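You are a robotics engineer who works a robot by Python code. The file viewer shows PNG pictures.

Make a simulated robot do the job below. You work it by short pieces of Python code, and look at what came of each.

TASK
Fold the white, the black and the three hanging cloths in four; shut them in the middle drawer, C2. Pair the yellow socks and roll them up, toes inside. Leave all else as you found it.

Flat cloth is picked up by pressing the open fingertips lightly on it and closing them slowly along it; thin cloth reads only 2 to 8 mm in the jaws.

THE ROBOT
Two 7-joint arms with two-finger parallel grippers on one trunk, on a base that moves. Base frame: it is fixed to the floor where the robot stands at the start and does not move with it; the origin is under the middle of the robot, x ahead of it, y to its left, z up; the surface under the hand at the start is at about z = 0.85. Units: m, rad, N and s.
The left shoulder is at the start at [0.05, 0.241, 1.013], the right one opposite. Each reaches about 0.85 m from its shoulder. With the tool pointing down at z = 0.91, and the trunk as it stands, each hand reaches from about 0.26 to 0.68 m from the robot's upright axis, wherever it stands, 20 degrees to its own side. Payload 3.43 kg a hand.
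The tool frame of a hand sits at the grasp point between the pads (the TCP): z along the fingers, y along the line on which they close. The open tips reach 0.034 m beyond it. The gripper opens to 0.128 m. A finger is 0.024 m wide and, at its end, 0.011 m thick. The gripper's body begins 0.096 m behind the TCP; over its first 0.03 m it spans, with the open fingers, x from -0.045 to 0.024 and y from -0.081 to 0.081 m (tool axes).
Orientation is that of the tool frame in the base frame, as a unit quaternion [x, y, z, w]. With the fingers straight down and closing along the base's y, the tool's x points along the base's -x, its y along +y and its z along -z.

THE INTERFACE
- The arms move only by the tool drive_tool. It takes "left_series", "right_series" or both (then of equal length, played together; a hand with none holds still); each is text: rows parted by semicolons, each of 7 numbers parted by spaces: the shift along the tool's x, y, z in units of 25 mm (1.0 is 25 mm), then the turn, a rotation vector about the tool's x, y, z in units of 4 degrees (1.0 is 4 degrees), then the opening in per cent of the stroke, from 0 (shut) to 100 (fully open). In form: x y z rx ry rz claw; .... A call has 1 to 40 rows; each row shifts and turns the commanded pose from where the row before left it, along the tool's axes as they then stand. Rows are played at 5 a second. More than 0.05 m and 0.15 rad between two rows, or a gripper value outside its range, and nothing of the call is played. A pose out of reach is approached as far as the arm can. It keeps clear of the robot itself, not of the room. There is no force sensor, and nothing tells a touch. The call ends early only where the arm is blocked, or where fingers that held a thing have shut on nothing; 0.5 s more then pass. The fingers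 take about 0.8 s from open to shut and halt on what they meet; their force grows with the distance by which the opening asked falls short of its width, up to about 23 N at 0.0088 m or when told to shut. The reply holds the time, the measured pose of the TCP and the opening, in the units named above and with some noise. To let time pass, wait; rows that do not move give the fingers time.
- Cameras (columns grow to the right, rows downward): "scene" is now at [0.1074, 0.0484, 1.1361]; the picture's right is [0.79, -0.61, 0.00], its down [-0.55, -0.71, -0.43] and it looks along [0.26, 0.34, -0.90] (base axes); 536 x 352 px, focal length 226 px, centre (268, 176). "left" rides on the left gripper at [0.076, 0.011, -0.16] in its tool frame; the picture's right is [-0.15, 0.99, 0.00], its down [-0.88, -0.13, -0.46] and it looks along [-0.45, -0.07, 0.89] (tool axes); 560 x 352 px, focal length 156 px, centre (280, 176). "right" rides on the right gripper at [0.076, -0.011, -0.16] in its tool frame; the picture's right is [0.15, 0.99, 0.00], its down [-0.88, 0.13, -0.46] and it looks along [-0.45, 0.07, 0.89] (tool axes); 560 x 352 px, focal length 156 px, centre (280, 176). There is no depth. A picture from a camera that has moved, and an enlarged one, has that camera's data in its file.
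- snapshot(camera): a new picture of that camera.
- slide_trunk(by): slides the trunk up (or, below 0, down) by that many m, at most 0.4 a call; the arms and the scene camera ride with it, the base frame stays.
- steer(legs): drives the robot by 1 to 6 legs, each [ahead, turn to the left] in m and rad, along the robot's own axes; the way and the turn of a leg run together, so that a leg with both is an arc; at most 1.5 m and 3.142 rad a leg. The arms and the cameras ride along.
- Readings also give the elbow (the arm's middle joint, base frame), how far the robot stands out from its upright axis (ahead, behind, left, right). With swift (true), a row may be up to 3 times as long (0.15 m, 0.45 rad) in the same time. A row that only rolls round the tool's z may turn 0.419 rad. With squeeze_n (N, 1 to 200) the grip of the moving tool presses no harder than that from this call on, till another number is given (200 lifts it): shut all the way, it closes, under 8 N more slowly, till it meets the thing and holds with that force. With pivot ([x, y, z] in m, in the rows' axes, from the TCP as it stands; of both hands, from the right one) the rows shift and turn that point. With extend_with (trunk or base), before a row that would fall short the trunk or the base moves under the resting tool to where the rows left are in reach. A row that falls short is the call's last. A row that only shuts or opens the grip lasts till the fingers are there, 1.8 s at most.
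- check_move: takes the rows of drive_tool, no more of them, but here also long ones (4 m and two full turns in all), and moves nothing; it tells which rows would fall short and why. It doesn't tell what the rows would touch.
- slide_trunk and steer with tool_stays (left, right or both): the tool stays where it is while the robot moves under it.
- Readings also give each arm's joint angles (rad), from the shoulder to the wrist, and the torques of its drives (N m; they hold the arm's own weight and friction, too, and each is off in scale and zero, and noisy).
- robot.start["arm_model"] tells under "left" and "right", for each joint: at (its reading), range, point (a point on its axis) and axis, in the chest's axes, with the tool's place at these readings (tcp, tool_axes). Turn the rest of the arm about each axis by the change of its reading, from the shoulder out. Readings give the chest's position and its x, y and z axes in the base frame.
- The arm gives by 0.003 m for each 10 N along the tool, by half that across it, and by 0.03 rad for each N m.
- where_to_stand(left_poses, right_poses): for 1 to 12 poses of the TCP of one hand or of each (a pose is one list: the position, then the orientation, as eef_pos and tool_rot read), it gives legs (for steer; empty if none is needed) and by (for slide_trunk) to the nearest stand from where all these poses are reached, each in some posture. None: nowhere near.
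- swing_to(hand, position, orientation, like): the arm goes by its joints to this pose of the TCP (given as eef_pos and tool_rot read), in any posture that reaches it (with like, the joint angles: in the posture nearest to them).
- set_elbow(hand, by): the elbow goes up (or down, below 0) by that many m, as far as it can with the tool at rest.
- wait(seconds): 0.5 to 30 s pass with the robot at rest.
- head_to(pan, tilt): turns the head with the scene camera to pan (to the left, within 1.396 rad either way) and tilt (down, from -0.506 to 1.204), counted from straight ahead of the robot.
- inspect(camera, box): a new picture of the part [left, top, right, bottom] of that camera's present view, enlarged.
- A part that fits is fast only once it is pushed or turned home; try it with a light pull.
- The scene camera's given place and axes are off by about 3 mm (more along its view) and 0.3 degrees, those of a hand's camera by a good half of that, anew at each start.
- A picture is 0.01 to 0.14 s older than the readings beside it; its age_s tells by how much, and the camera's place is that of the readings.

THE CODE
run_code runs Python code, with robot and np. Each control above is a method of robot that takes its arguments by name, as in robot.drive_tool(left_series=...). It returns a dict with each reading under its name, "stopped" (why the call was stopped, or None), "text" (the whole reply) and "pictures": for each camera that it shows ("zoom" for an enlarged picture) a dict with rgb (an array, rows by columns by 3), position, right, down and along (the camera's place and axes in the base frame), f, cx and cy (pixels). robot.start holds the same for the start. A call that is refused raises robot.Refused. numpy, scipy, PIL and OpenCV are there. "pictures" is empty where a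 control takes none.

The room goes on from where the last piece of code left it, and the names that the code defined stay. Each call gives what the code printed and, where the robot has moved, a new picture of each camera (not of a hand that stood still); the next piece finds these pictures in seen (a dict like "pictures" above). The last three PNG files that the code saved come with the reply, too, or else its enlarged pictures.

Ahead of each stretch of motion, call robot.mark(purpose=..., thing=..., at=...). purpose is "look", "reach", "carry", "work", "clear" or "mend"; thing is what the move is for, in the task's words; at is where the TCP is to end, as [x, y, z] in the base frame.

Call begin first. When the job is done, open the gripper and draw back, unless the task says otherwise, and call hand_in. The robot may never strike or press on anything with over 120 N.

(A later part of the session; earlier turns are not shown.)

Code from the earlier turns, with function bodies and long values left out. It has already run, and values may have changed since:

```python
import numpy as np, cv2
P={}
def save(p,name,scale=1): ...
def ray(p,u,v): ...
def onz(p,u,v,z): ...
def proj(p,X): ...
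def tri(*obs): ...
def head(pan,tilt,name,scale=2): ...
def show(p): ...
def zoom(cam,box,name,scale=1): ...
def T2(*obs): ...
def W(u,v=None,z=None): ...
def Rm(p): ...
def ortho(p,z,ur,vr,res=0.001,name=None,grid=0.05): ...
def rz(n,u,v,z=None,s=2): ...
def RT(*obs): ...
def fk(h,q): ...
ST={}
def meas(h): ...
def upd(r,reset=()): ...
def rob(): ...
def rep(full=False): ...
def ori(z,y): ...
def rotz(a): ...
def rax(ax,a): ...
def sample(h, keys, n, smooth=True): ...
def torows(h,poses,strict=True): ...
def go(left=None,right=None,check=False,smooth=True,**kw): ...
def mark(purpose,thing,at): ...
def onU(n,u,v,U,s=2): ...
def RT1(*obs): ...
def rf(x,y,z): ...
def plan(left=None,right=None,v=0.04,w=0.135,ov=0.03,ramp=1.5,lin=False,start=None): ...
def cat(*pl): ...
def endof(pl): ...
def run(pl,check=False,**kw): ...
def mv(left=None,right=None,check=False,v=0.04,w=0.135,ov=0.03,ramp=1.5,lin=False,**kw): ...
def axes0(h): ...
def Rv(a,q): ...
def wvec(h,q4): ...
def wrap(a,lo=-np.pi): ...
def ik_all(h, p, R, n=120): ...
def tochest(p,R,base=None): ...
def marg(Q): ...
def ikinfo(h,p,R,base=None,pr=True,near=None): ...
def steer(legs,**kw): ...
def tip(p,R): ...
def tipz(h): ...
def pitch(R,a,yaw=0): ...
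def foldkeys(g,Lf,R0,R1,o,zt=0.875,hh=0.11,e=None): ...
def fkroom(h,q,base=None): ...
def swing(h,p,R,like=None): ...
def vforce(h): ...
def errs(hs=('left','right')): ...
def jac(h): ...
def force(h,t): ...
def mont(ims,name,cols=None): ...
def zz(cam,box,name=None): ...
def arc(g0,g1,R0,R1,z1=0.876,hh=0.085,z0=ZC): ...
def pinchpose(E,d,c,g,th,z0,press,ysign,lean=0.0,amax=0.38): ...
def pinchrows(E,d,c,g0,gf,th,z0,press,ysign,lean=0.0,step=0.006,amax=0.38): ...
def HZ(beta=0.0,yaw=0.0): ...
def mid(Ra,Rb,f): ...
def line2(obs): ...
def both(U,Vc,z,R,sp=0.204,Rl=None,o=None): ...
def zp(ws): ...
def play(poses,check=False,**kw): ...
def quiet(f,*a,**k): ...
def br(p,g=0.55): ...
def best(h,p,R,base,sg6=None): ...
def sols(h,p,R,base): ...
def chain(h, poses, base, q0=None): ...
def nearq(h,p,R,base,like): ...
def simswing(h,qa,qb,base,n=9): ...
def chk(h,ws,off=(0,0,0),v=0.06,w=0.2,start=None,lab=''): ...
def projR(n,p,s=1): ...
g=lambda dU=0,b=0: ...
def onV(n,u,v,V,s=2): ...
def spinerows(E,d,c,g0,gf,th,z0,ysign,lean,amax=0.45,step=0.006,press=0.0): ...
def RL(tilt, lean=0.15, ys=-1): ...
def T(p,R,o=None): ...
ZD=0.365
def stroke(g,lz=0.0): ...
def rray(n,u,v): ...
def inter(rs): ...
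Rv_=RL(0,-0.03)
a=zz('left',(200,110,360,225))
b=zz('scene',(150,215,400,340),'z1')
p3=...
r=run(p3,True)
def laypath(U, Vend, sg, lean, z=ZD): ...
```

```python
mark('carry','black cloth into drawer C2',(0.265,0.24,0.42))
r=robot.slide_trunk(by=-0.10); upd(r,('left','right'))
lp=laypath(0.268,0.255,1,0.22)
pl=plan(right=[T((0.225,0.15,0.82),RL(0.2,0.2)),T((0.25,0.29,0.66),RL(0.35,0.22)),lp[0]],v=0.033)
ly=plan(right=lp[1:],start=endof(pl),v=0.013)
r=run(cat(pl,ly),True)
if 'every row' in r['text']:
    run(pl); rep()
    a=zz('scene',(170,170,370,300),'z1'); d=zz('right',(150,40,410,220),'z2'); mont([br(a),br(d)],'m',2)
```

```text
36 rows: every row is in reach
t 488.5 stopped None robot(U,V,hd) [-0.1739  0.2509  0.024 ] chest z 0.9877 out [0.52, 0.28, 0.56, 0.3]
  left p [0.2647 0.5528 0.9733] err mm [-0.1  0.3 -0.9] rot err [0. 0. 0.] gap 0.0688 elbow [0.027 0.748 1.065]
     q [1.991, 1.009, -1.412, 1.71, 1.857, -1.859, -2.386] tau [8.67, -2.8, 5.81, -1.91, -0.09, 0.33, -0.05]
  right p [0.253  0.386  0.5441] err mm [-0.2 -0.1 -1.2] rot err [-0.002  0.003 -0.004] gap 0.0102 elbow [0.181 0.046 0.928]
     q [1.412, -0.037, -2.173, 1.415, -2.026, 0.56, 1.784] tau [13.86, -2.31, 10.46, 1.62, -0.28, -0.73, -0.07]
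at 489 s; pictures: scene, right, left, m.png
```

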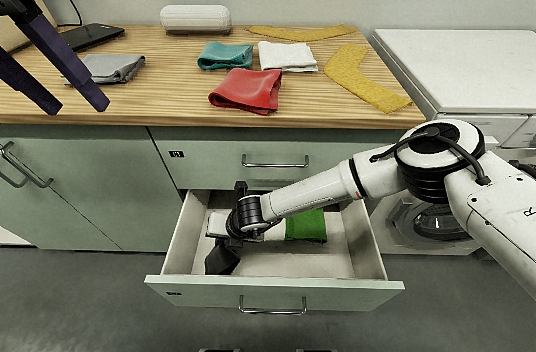

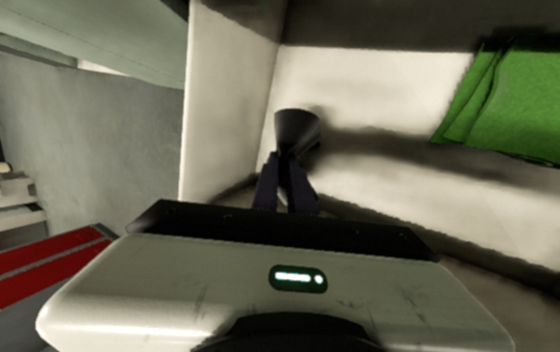

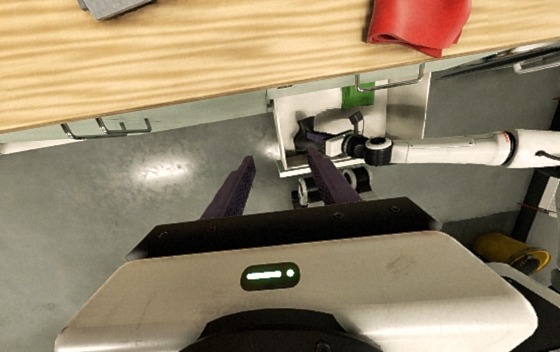

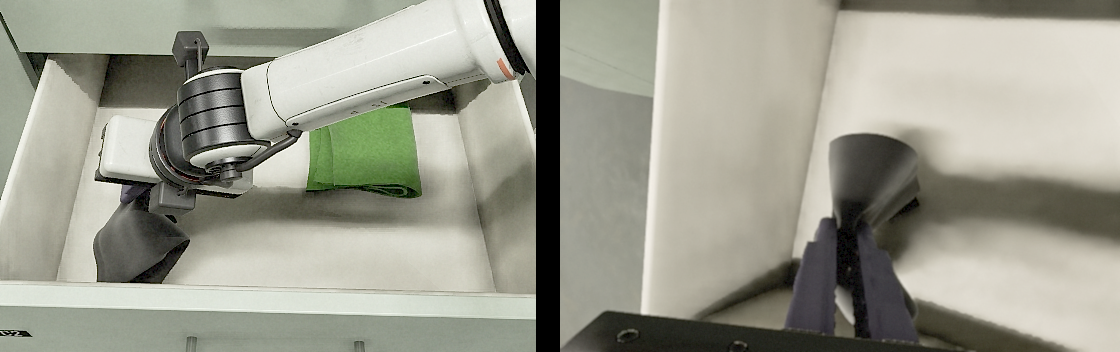

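```python
Y=rotz(-0.08)
ly=plan(right=[T((0.268,0.382,ZD+0.115),RL(0.45,0.26)),T((0.275,0.325,ZD+0.088),Y@RL(0.48,0.3)),T((0.283,0.283,ZD+0.053),Y@RL(0.5,0.28)),T((0.287,0.255,ZD+0.026),Y@RL(0.5,0.25))],v=0.012)
r=run(ly,True)
if 'every row' in r['text']:
    run(ly); errs(['right'])
    a=zz('scene',(200,205,310,285),'z1'); d=zz('right',(150,60,390,220),'z2'); e=zz('left',(285,85,395,165),'z3'); mont([br(a),br(d),br(e)],'m',2)
```

```text
19 rows: every row is in reach
   right tip [0.2867 0.2551 0.3904] err [-0.5  0.1 -0.6] rot [ 0.    -0.005 -0.002] gap 0.0102 tau [13.89, -0.84, 8.4, 2.74, -0.15, -0.42, -0.16]
at 494 s; pictures: scene, right, m.png
```

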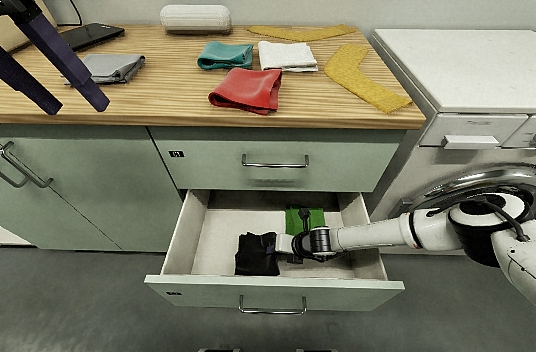

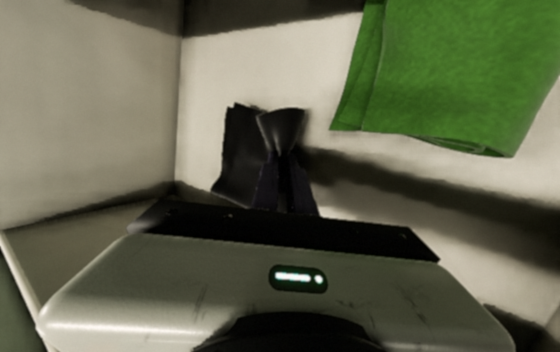

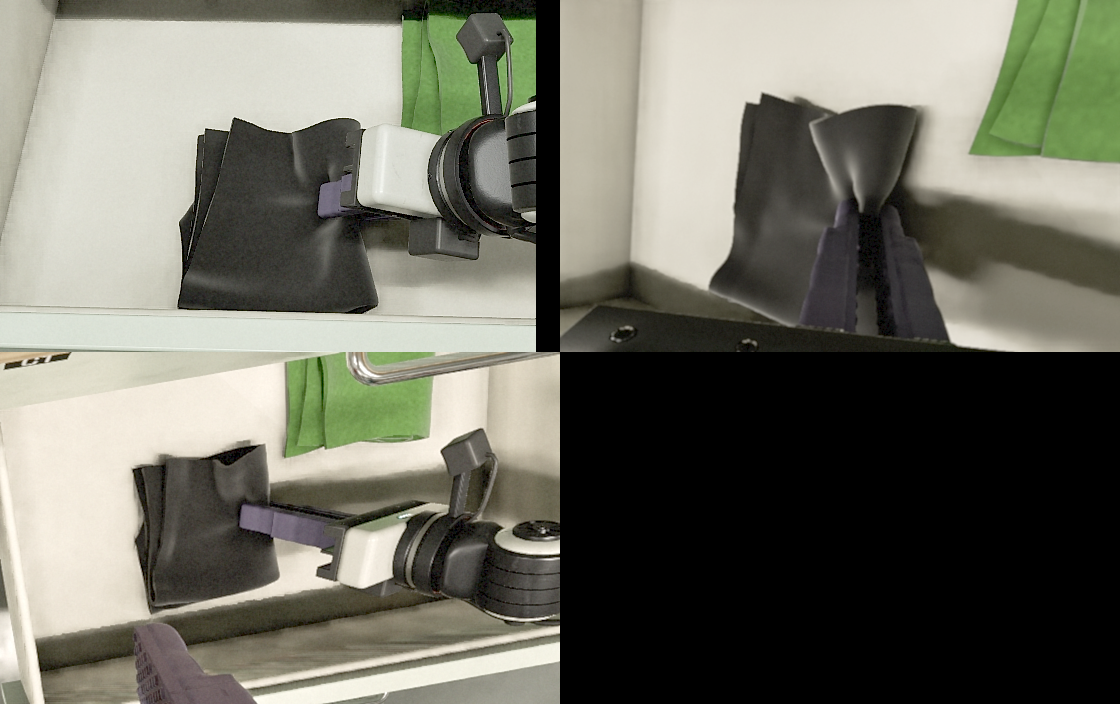

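```python
a=zz('scene',(225,222,290,272),'z1'); d=zz('right',(205,90,315,200),'z2'); e=zz('left',(290,102,345,150),'z3')
g2=lambda p: (255*np.clip(p['rgb']/255.*1.6,0,1)**0.5).astype(np.uint8)
mont([g2(a),g2(d),g2(e)],'m',2)
```

```text
at 494 s; pictures: m.png
```

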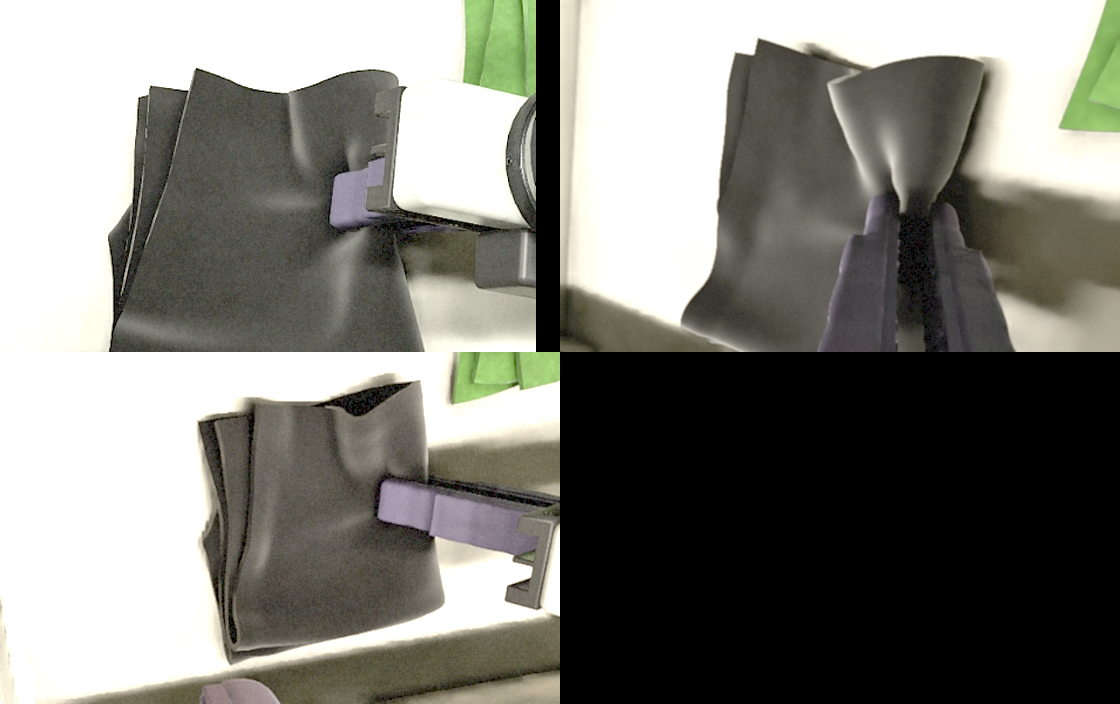

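```python
up=plan(right=[T((0.283,0.268,ZD+0.07),Y@RL(0.48,0.28)),T((0.275,0.315,ZD+0.122),Y@RL(0.45,0.3))],v=0.02)
r=run(up,True)
if 'every row' in r['text']:
    mark('mend','black cloth: free a tucked corner',(0.285,0.22,0.42)); run(up); errs(['right'])
    a=zz('scene',(205,215,290,280),'z1'); d=zz('right',(215,80,365,220),'z2'); e=zz('left',(285,95,355,155),'z3'); mont([g2(a),g2(d),g2(e)],'m',2)
```

```text
8 rows: every row is in reach
   right tip [0.2751 0.3153 0.4863] err [ 0.2  0.2 -0.7] rot [ 0.003 -0.001  0.004] gap 0.0102 tau [13.42, -1.98, 10.05, 3.81, -0.36, -0.38, -0.08]
at 496 s; pictures: scene, right, m.png
```

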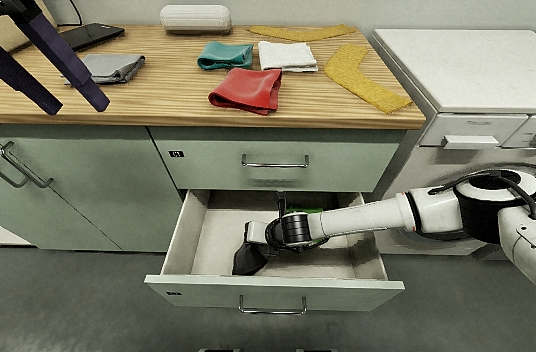

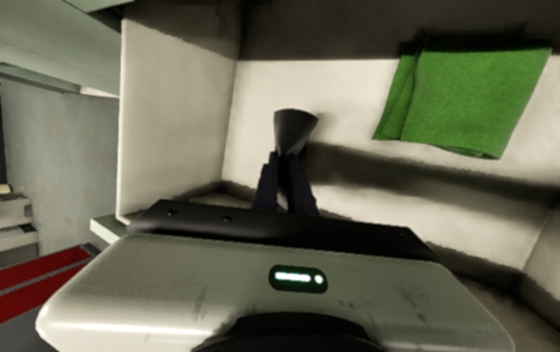

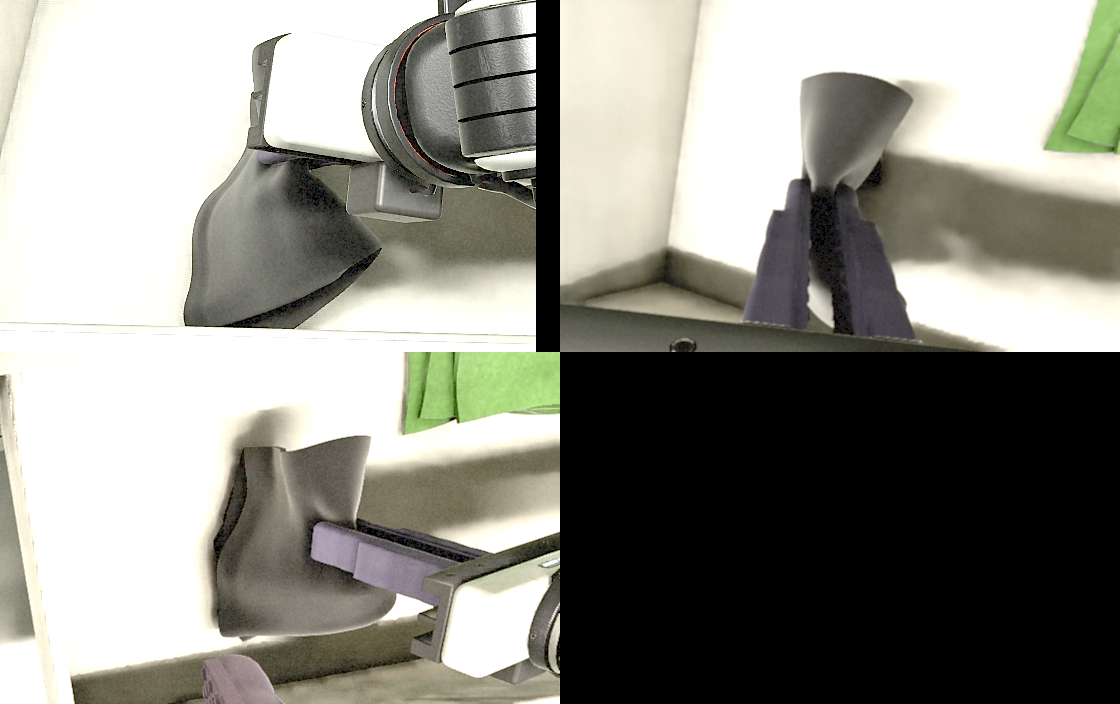

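```python
ly=plan(right=[T((0.27,0.262,ZD+0.103),Y@RL(0.48,0.24)),T((0.265,0.21,ZD+0.082),Y@RL(0.5,0.22)),T((0.263,0.175,ZD+0.054),Y@RL(0.5,0.22)),T((0.263,0.15,ZD+0.027),Y@RL(0.5,0.22))],v=0.012)
r=run(ly,True)
if 'every row' in r['text']:
    run(ly); errs(['right'])
    a=zz('scene',(255,228,325,282),'z1'); d=zz('right',(205,90,315,200),'z2'); e=zz('left',(312,100,372,155),'z3'); mont([g2(a),g2(d),g2(e)],'m',2)
```

```text
18 rows: every row is in reach
   right tip [0.2627 0.1499 0.3916] err [-0.4 -0.1 -0.4] rot [ 0.001 -0.002  0.001] gap 0.0102 tau [12.69, 0.32, 7.43, 3.23, -0.06, -0.5, -0.05]
at 500 s; pictures: scene, right, m.png
```

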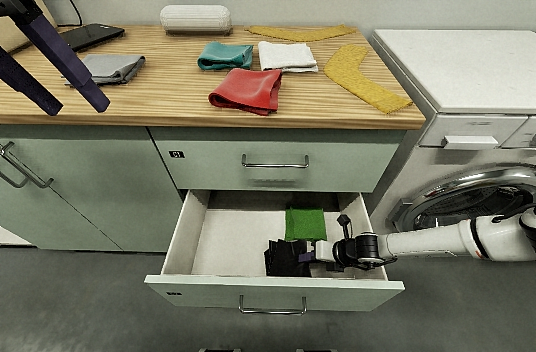

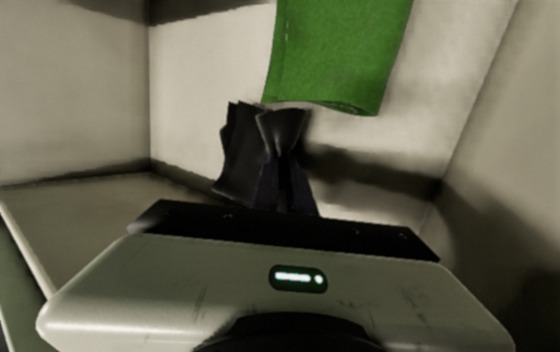

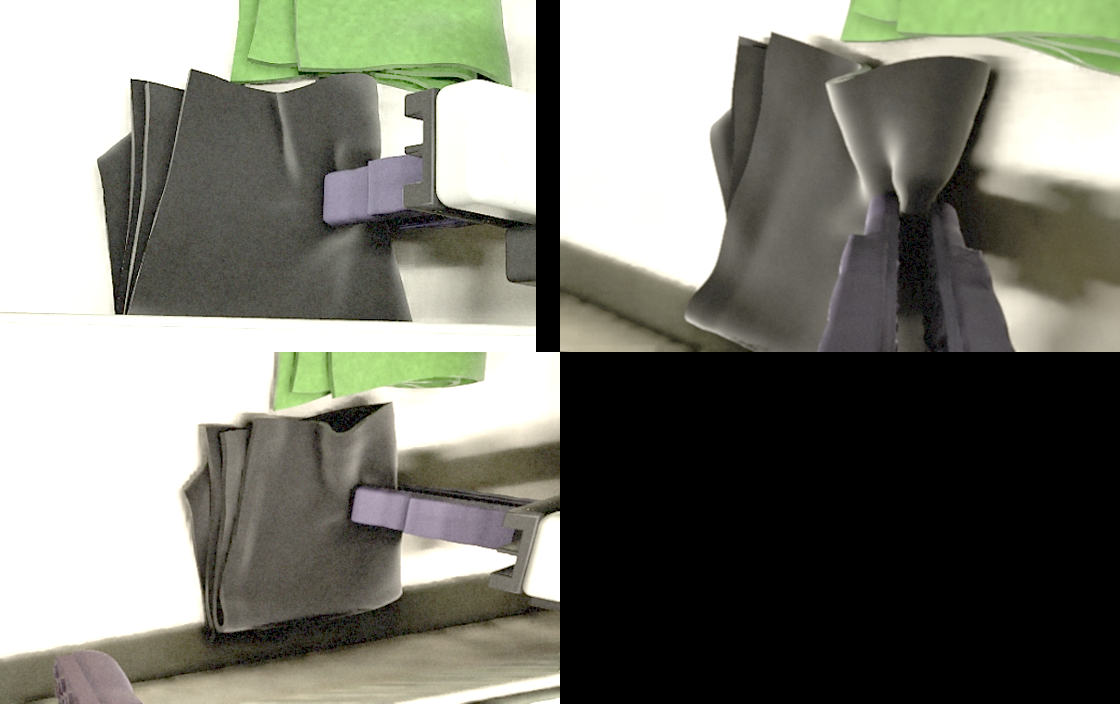

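```python
rl=plan(right=[T((0.263,0.132,ZD+0.031),Y@RL(0.25,0.22),0.055)],v=0.008,ov=0.012,ramp=0)
up=plan(right=[T((0.265,0.15,ZD+0.085),RL(0.25,0.22),0.055)],start=endof(rl),v=0.03)
r=run(cat(rl,up),True)
if 'every row' in r['text']:
    mark('clear','black cloth',(0.265,0.15,0.48)); run(cat(rl,up)); errs(['right'])
    a=zz('scene',(255,228,325,282),'z1'); d=zz('right',(190,70,350,210),'z2'); e=zz('left',(312,100,372,155),'z3')
    ims=[g2({'rgb':ortho(n,0.378,(0.14,0.40),(0.06,0.32),0.0005)}) for n in('z2','z3')]; mont(ims,'m',2)
```

```text
9 rows: every row is in reach
   right tip [0.2643 0.1501 0.4497] err [-0.7  0.  -0.3] rot [ 0.002 -0.    -0.001] gap 0.0546 tau [13.02, -0.76, 7.77, 3.04, -0.14, -0.24, -0.2]
at 502 s; pictures: scene, right, m.png
```

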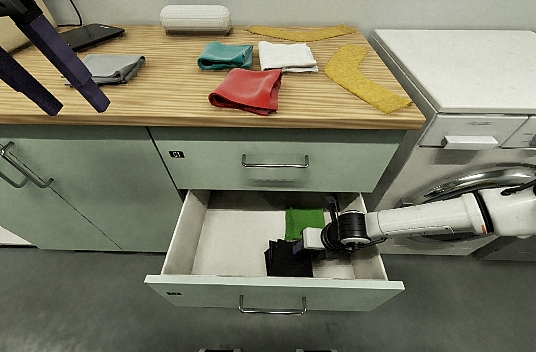

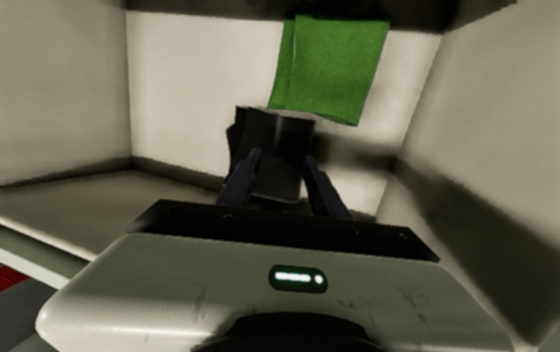

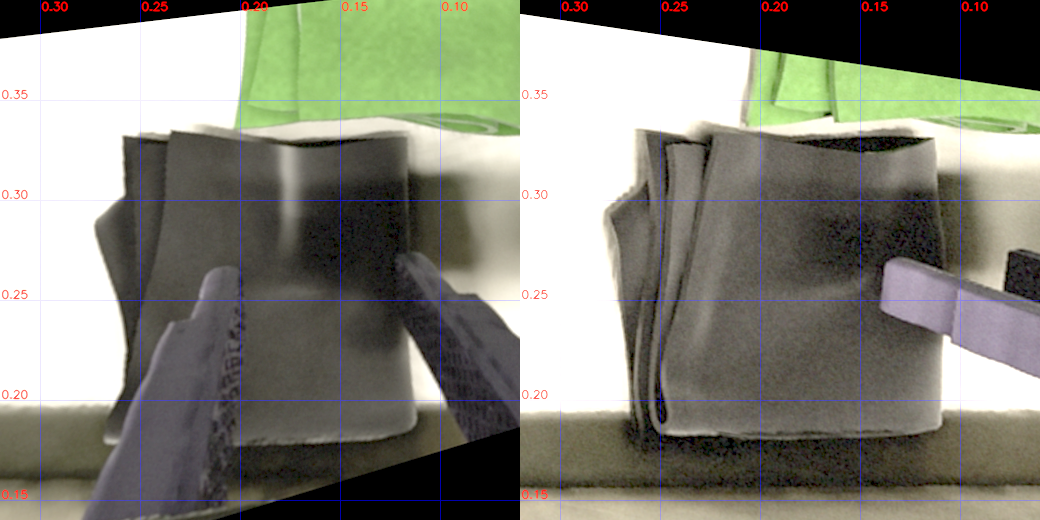

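```python
Ra=RL(0,0.06)
dn=plan(right=[T((0.24,0.18,0.425),Ra,0.04),T((0.232,0.19,0.3795),Ra,0.04)],v=0.02)
sl=plan(right=[T((0.222,0.078,0.3795),Ra,0.04)],start=endof(dn),v=0.012)
r=run(cat(dn,sl),True)
if 'every row' in r['text']:
    mark('work','black cloth: slide to the right in drawer C2',(0.222,0.078,0.413)); run(dn); errs(['right']); run(sl); errs(['right'])
    d=zz('right',(190,60,370,210),'z2'); e=zz('left',(330,95,390,150),'z3')
    ims=[g2({'rgb':ortho(n,0.372,(0.14,0.40),(-0.04,0.22),0.0005)}) for n in('z2','z3')]; mont(ims,'m',2)
```

```text
18 rows: every row is in reach
   right tip [0.232  0.1897 0.3799] err [ 0.  -0.3  0.4] rot [0.001 0.001 0.002] gap 0.0396 tau [12.47, -1.78, 6.41, 2.92, -0.02, 0.08, -0.06]
   right tip [0.2229 0.0794 0.3799] err [0.9 1.1 0.4] rot [0.007 0.    0.004] gap 0.0394 tau [12.14, 1.05, 5.26, 2.82, -0.09, 0.59, -0.22]
at 506 s; pictures: scene, right, m.png
```

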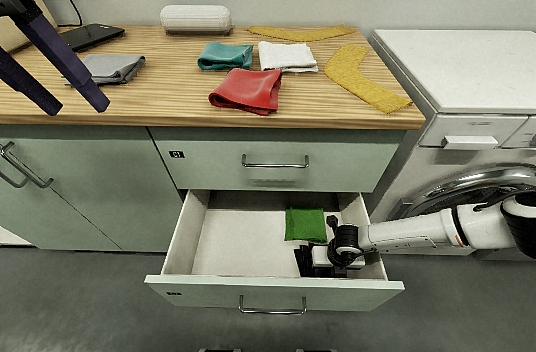

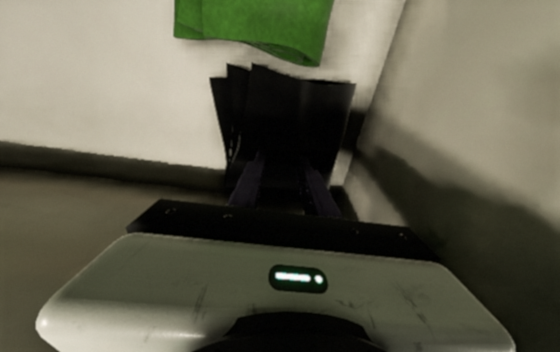

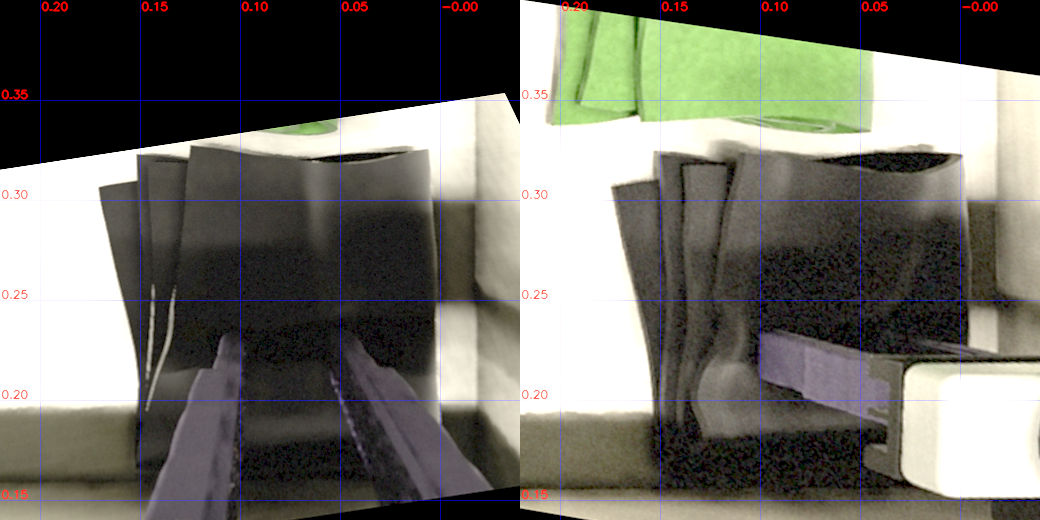

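```python
def two(Lp,g,dz,lean=0.12,yaw=0,side=1):
    # Lp: centre of the pinning fingertip (side=+1: the +V one); the other tip is dz higher
    a=np.arcsin(dz/(g+0.011)); R=rotz(yaw)@RL(-side*a,lean)
    return (tip(np.array(Lp)+side*R[:,1]*(g+0.011)/2,R),R,g)
Lp=np.array((0.296,0.1625,0.363+0.0035+0.0025))
dn=plan(right=[T((0.23,0.08,0.42),Ra,0.06),two(Lp+[-0.005,0,0.045],0.124,0.02),two(Lp,0.124,0.02)],v=0.022)
st={'right':[two(Lp,g_,0.02) for g_ in (0.118,0.112,0.106,0.10,0.094,0.094)]}
r=run(cat(dn,st),True)
if 'every row' in r['text']:
    mark('mend','black cloth: bring the corners together',dn['right'][-1][0]); run(dn); errs(['right'])
    d=zz('right',(180,80,380,210),'z2'); e=zz('left',(330,95,390,150),'z3'); a=zz('scene',(280,228,355,282),'z1')
    mont([g2(d),g2(e),g2(a)],'m',2)
```

```text
15 rows: every row is in reach
   right tip [0.2949 0.096  0.3787] err [ 0.1  0.1 -0.2] rot [0.004 0.    0.   ] gap 0.124 tau [13.44, -1.5, 6.78, 1.79, -0.11, 0.2, -0.18]
at 509 s; pictures: scene, right, m.png
```

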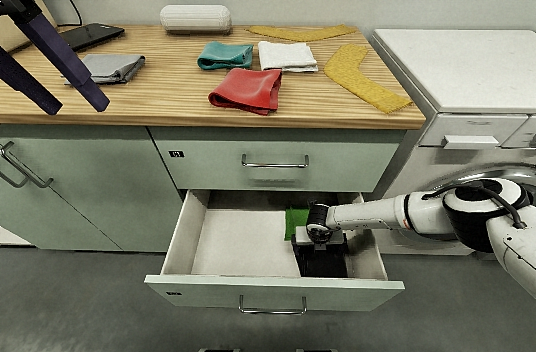

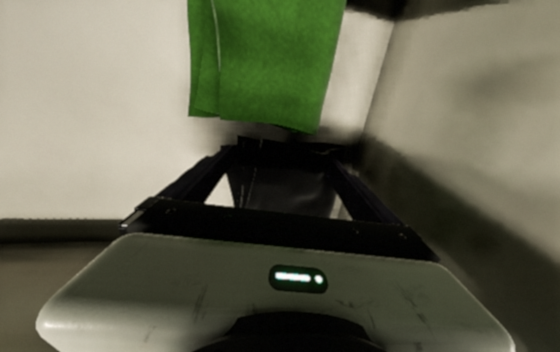

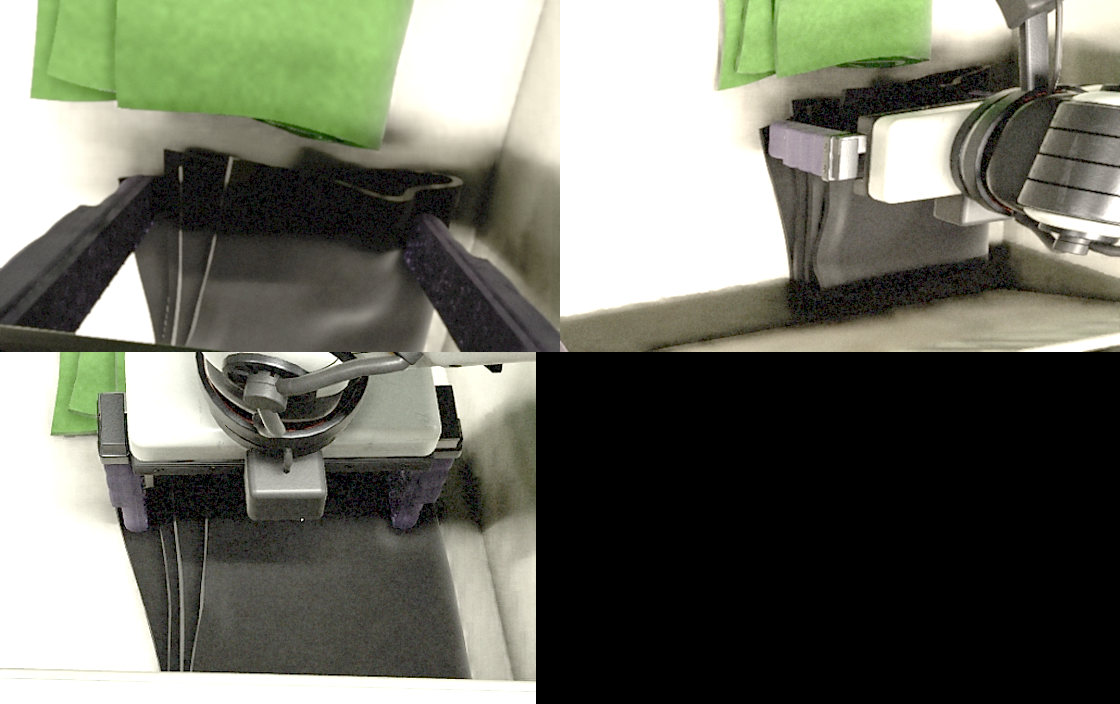

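```python
run(st); errs(['right'])
d=zz('right',(180,80,380,210),'z2'); e=zz('left',(330,95,390,150),'z3'); a=zz('scene',(280,228,355,282),'z1')
mont([g2(d),g2(e),g2(a)],'m',2)
```

```text
right tip [0.2946 0.111  0.3793] err [-0.2 -0.1  0.4] rot [ 0.003  0.002 -0.003] gap 0.093 tau [13.6, -2.65, 6.71, 1.64, -0.16, 0.25, -0.17]
at 510 s; pictures: scene, right, m.png
```

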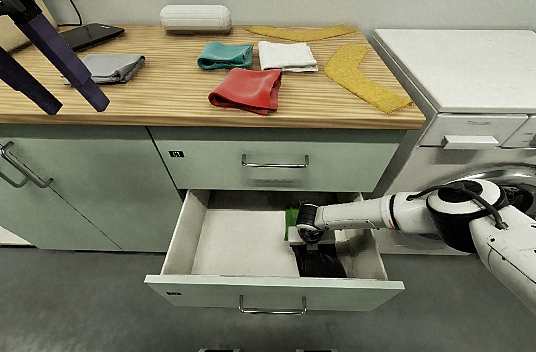

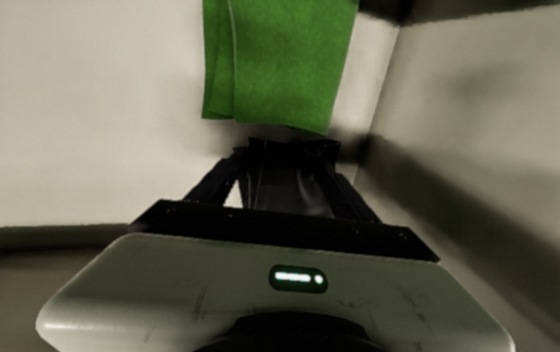

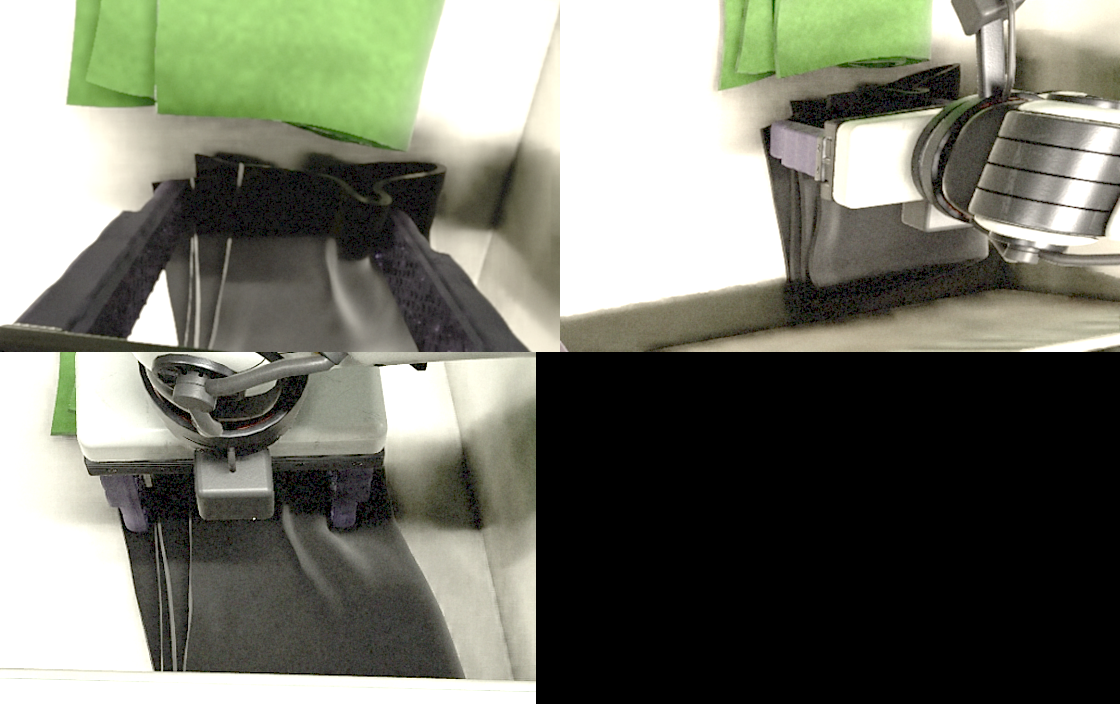

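```python
st={'right':[two(Lp,g_,dz_) for g_,dz_ in ((0.09,0.023),(0.084,0.025),(0.078,0.026),(0.072,0.026),(0.066,0.026),(0.066,0.026))]}
run(st); errs(['right'])
d=zz('right',(180,80,380,210),'z2'); e=zz('left',(330,95,390,150),'z3'); a=zz('scene',(280,228,355,282),'z1')
mont([g2(d),g2(e),g2(a)],'m',2)
```

```text
right tip [0.2951 0.1256 0.3828] err [ 0.7 -0.7  0.9] rot [0.002 0.001 0.001] gap 0.0656 tau [13.51, -4.43, 6.01, 1.19, -0.12, 0.09, -0.13]
at 511 s; pictures: scene, right, m.png
```

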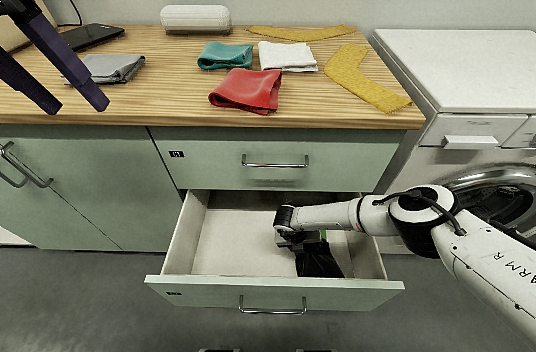

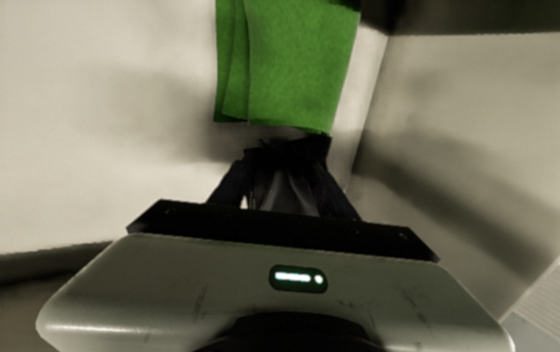

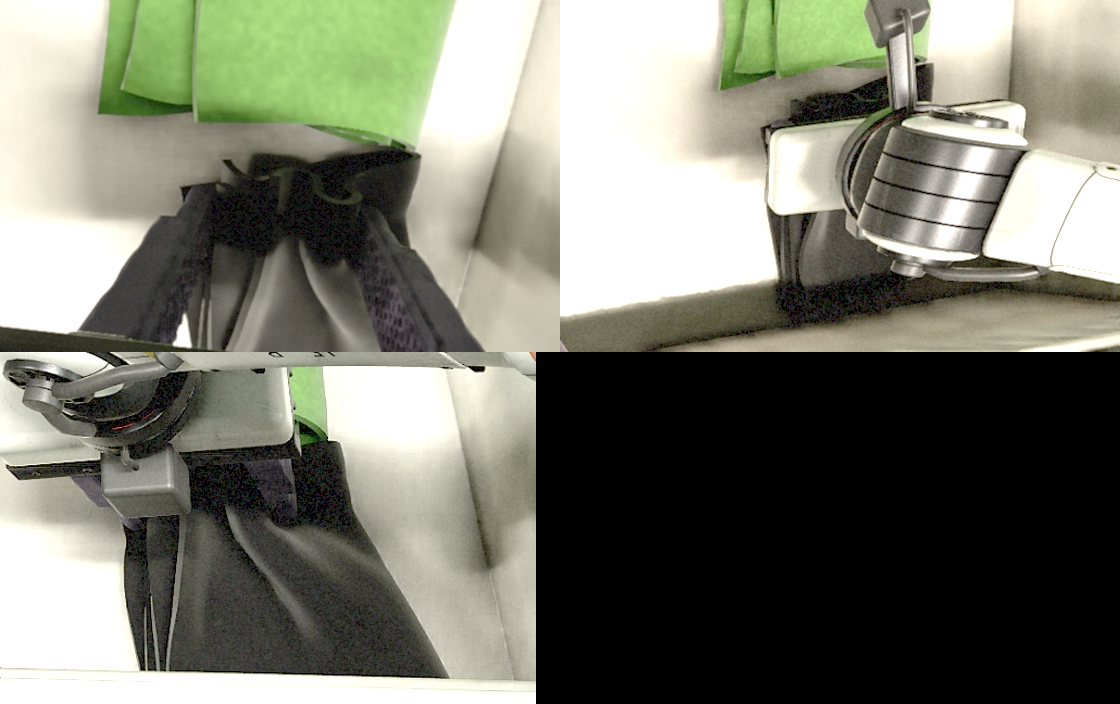

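```python
st={'right':[two(Lp,g_,dz_) for g_,dz_ in ((0.074,0.026),(0.083,0.026),(0.092,0.025),(0.101,0.024),(0.108,0.024),(0.108,0.024))]}
run(st)
up=plan(right=[two(Lp+[0,0,0.03],0.108,0.024),T((0.265,0.125,0.46),RL(0.1,0.15),0.06)],v=0.025); run(up); errs(['right'])
d=zz('right',(190,60,380,215),'z2'); e=zz('left',(330,95,390,150),'z3')
ims=[g2({'rgb':ortho(n,0.376,(0.14,0.40),(-0.04,0.22),0.0005)}) for n in('z2','z3')]; mont(ims,'m',2)
```

```text
right tip [0.2651 0.1253 0.4604] err [0.2 0.3 0.4] rot [0.001 0.003 0.   ] gap 0.0596 tau [13.98, -1.22, 8.15, 2.7, -0.11, -0.07, -0.15]
at 514 s; pictures: scene, right, m.png
```

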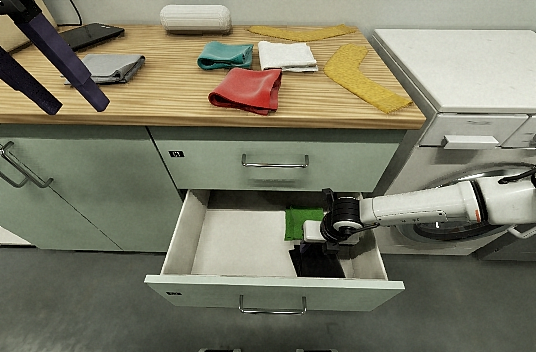

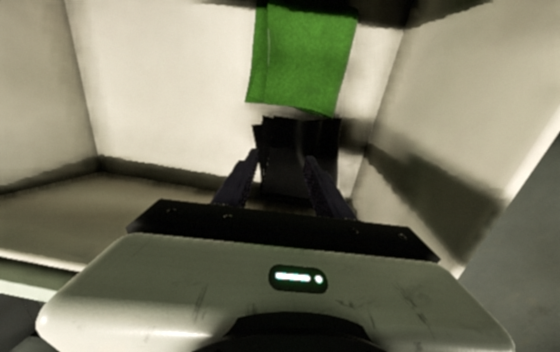

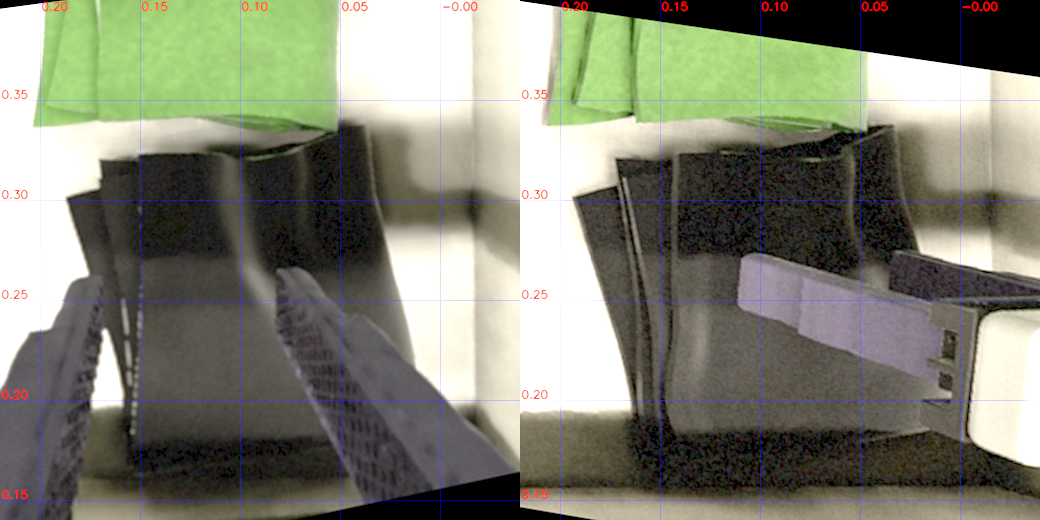

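```python
Ap=np.array((0.30,0.054,0.363+0.0135+0.0015))
dn=plan(right=[two(Ap+[-0.005,0,0.04],0.07,0.003,side=-1),two(Ap,0.07,0.003,side=-1)],v=0.02)
st={'right':[two(Ap,g_,0.003,side=-1) for g_ in (0.075,0.08,0.085,0.09,0.095,0.098,0.098)]}
r=run(cat(dn,st),True)
if 'every row' in r['text']:
    run(dn); errs(['right']); a=zz('right',(200,90,370,200)); run(st); errs(['right'])
    d=zz('right',(200,90,370,200),'z2'); e=zz('left',(330,95,390,150),'z3'); c=zz('scene',(280,228,355,282),'z1')
    mont([g2(a),g2(d),g2(e),g2(c)],'m',2)
```

```text
14 rows: every row is in reach
   right tip [0.3001 0.0943 0.3796] err [ 0.4 -0.1  0.1] rot [-0.     0.003  0.003] gap 0.0696 tau [12.96, -0.12, 5.89, 2.07, 0.05, -0.1, -0.07]
   right tip [0.2999 0.1083 0.3794] err [ 0.2 -0.4 -0. ] rot [0.005 0.004 0.004] gap 0.0978 tau [14.19, -2.41, 7.25, 1.86, 0.0, 0.02, -0.18]
at 518 s; pictures: scene, right, m.png
```

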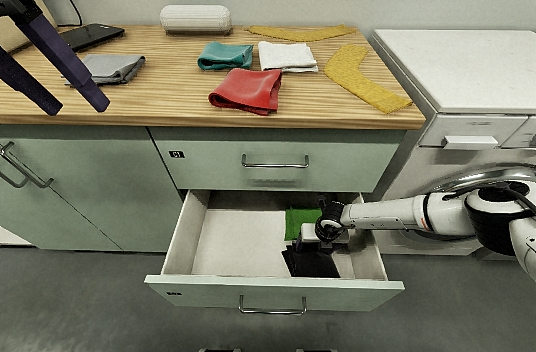

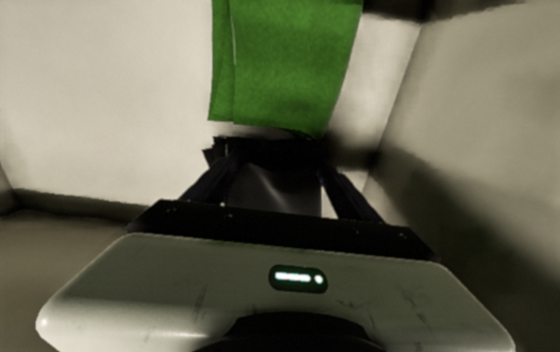

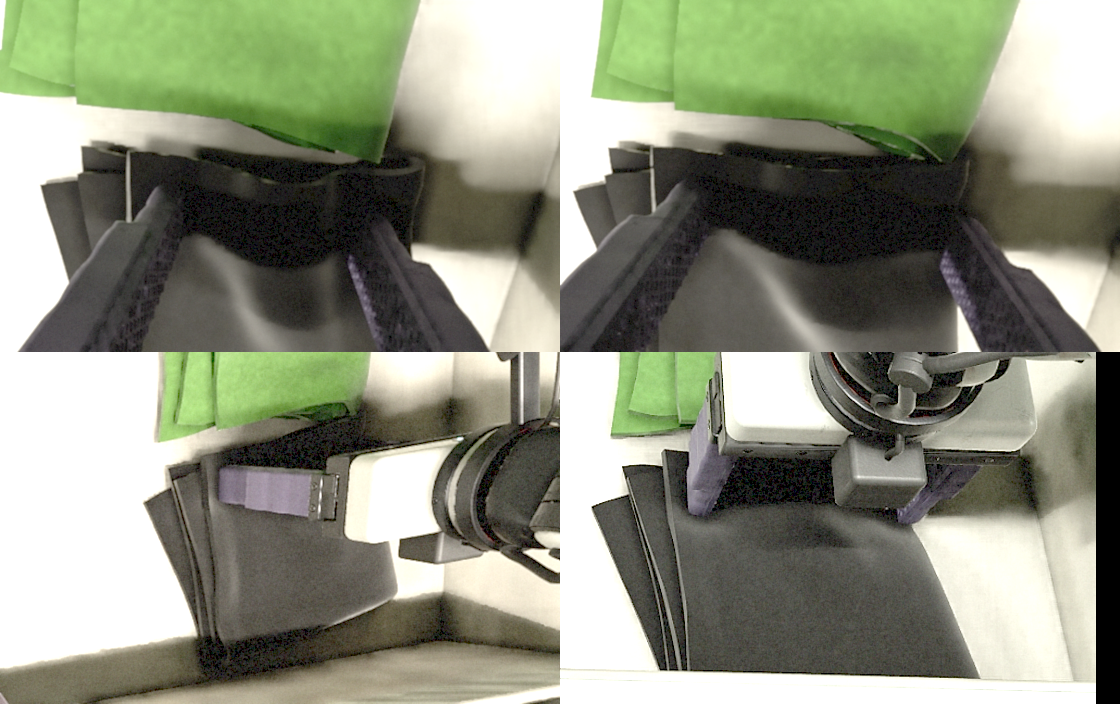

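```python
up=plan(right=[two(Ap+[0,0,0.03],0.098,0.003,side=-1),T((0.27,0.15,0.44),RL(-0.1,0.12),0.045)],v=0.025); run(up); errs(['right'])
d=zz('right',(200,70,370,200),'z2'); e=zz('left',(322,100,377,150),'z3'); c=zz('scene',(275,230,345,280),'z1')
ims=[g2({'rgb':ortho(n,0.376,(0.16,0.38),(0.01,0.25),0.0004)}) for n in('z2','z3')]; mont(ims,'m',2)
mont([g2(d),g2(c)],'m2',2)
```

```text
right tip [0.2705 0.1493 0.44  ] err [ 0.4 -0.9  0. ] rot [ 0.006 -0.001 -0.001] gap 0.0446 tau [14.04, -2.38, 8.51, 2.6, -0.04, 0.42, -0.19]
at 519 s; pictures: scene, right, m.png, m2.png
```

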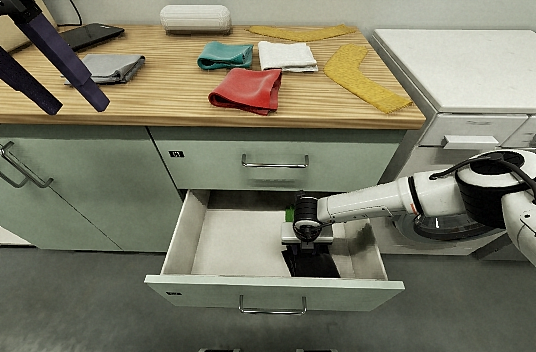

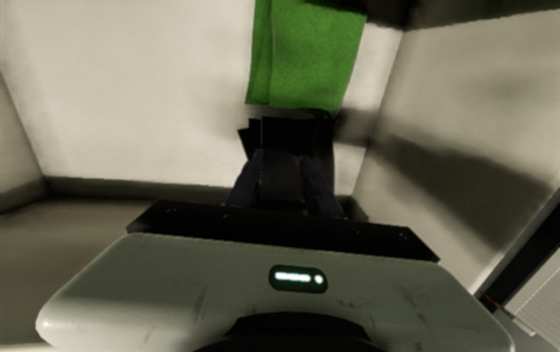

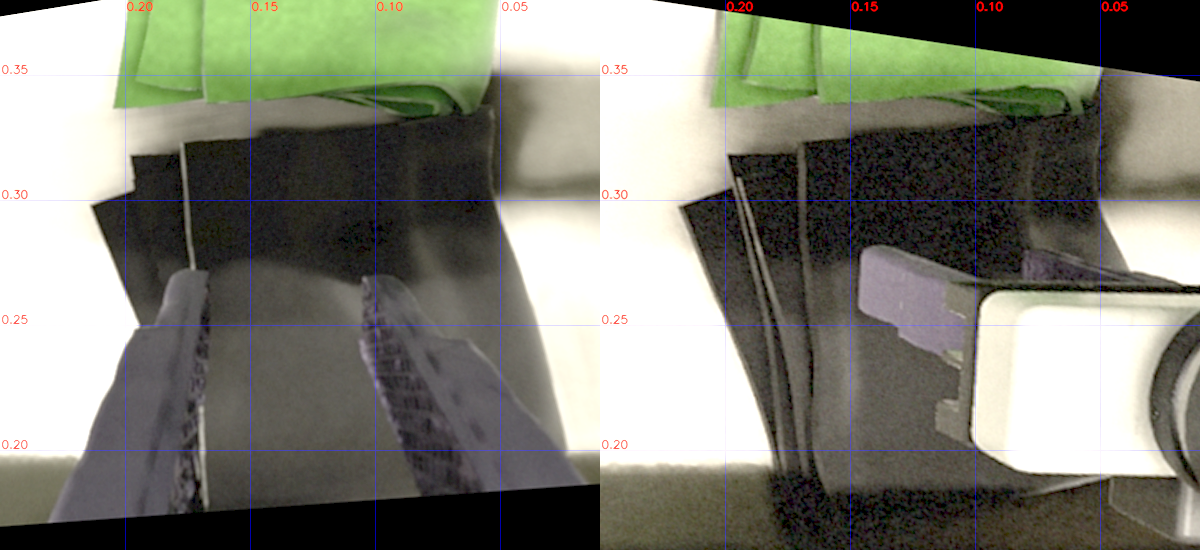

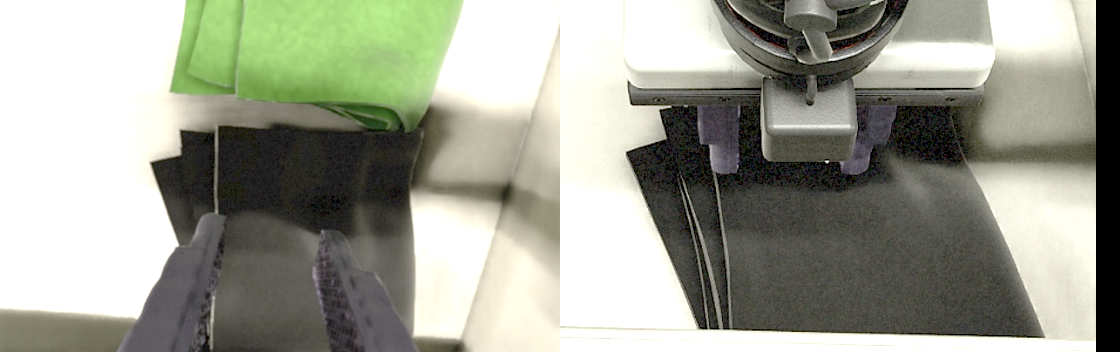

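```python
Ip=np.array((0.297,0.1345,0.3805))
dn=plan(right=[two(Ip+[-0.003,0,0.025],0.042,-0.001,0.08,side=-1),two(Ip,0.042,-0.001,0.08,side=-1)],v=0.015)
gs=(0.037,0.032,0.027,0.022,0.017,0.012)
st={'right':[two(Ip,g_,dz_,0.08,side=-1)[:2]+(g_-0.004,) for g_,dz_ in zip(gs,(-0.001,-0.001,0,0,0,0))]}
r=run(cat(dn,st),True)
if 'every row' in r['text']:
    run(dn); errs(['right']); a=zz('right',(220,100,340,190)); b=zz('left',(322,100,377,150))
    run({'right':st['right'][:4]}); errs(['right'])
    d=zz('right',(220,100,340,190),'z2'); e=zz('left',(322,100,377,150),'z3')
    mont([g2(a),g2(b),g2(d),g2(e)],'m',2)
```

```text
13 rows: every row is in reach
   right tip [0.2973 0.1611 0.3803] err [0.4 0.  0.3] rot [ 0.001  0.006 -0.003] gap 0.0416 tau [14.63, -2.38, 6.31, 1.85, -0.21, -0.15, -0.12]
   right tip [0.2976 0.1508 0.3804] err [ 0.7 -0.2 -0.1] rot [ 0.     0.003 -0.004] gap 0.018 tau [14.13, -2.52, 6.75, 1.72, -0.07, 0.22, -0.13]
at 523 s; pictures: scene, right, m.png
```

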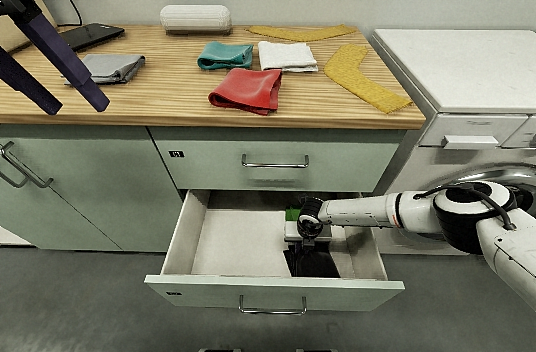

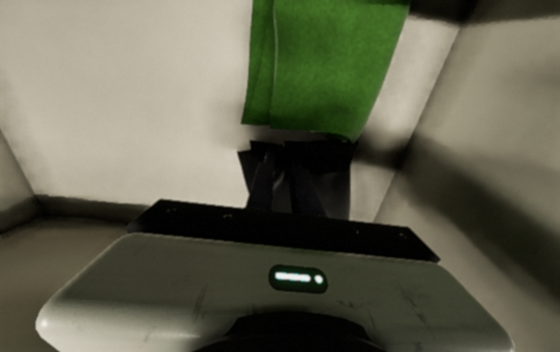

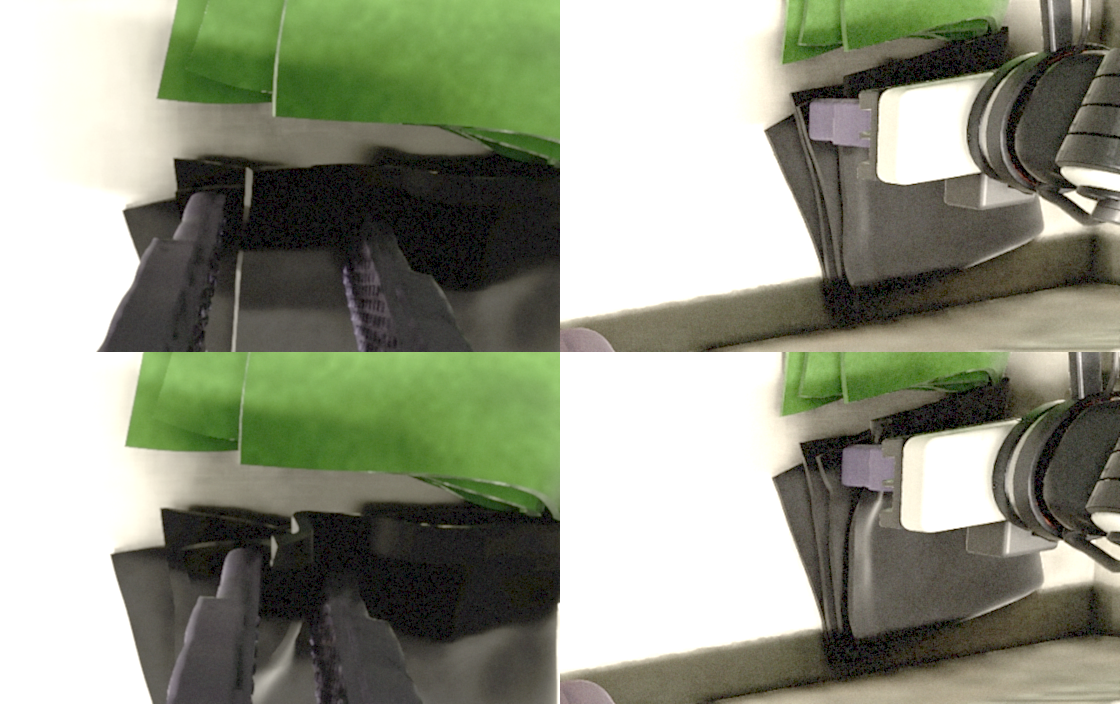

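```python
R_=RL(0,0.08)
fin={'right':[T((0.297,0.148,0.3825),R_,0.01),T((0.297,0.146,0.383),R_,0.0)]}
run(fin); errs(['right'])
if ST['right_finger_gap']>0.002:
    mv(right=[T((0.296,0.152,0.405),R_),T((0.293,0.166,0.412),R_)],v=0.012); errs(['right'])
d=zz('right',(210,90,360,200),'z2'); e=zz('left',(322,100,377,150),'z3'); c=zz('scene',(275,230,345,280),'z1')
mont([g2(d),g2(e),g2(c)],'m',2)
```

```text
right tip [0.2976 0.1456 0.3824] err [ 0.7 -0.3 -0.6] rot [-0.002  0.003  0.002] gap 0.0074 tau [13.97, -1.77, 6.85, 1.39, -0.12, 0.09, -0.22]
   right tip [0.2935 0.1664 0.4114] err [ 0.6  0.4 -0.6] rot [-0.002  0.003  0.002] gap 0.0072 tau [14.68, -2.15, 7.9, 1.41, 0.02, 0.21, -0.2]
at 525 s; pictures: scene, right, m.png
```

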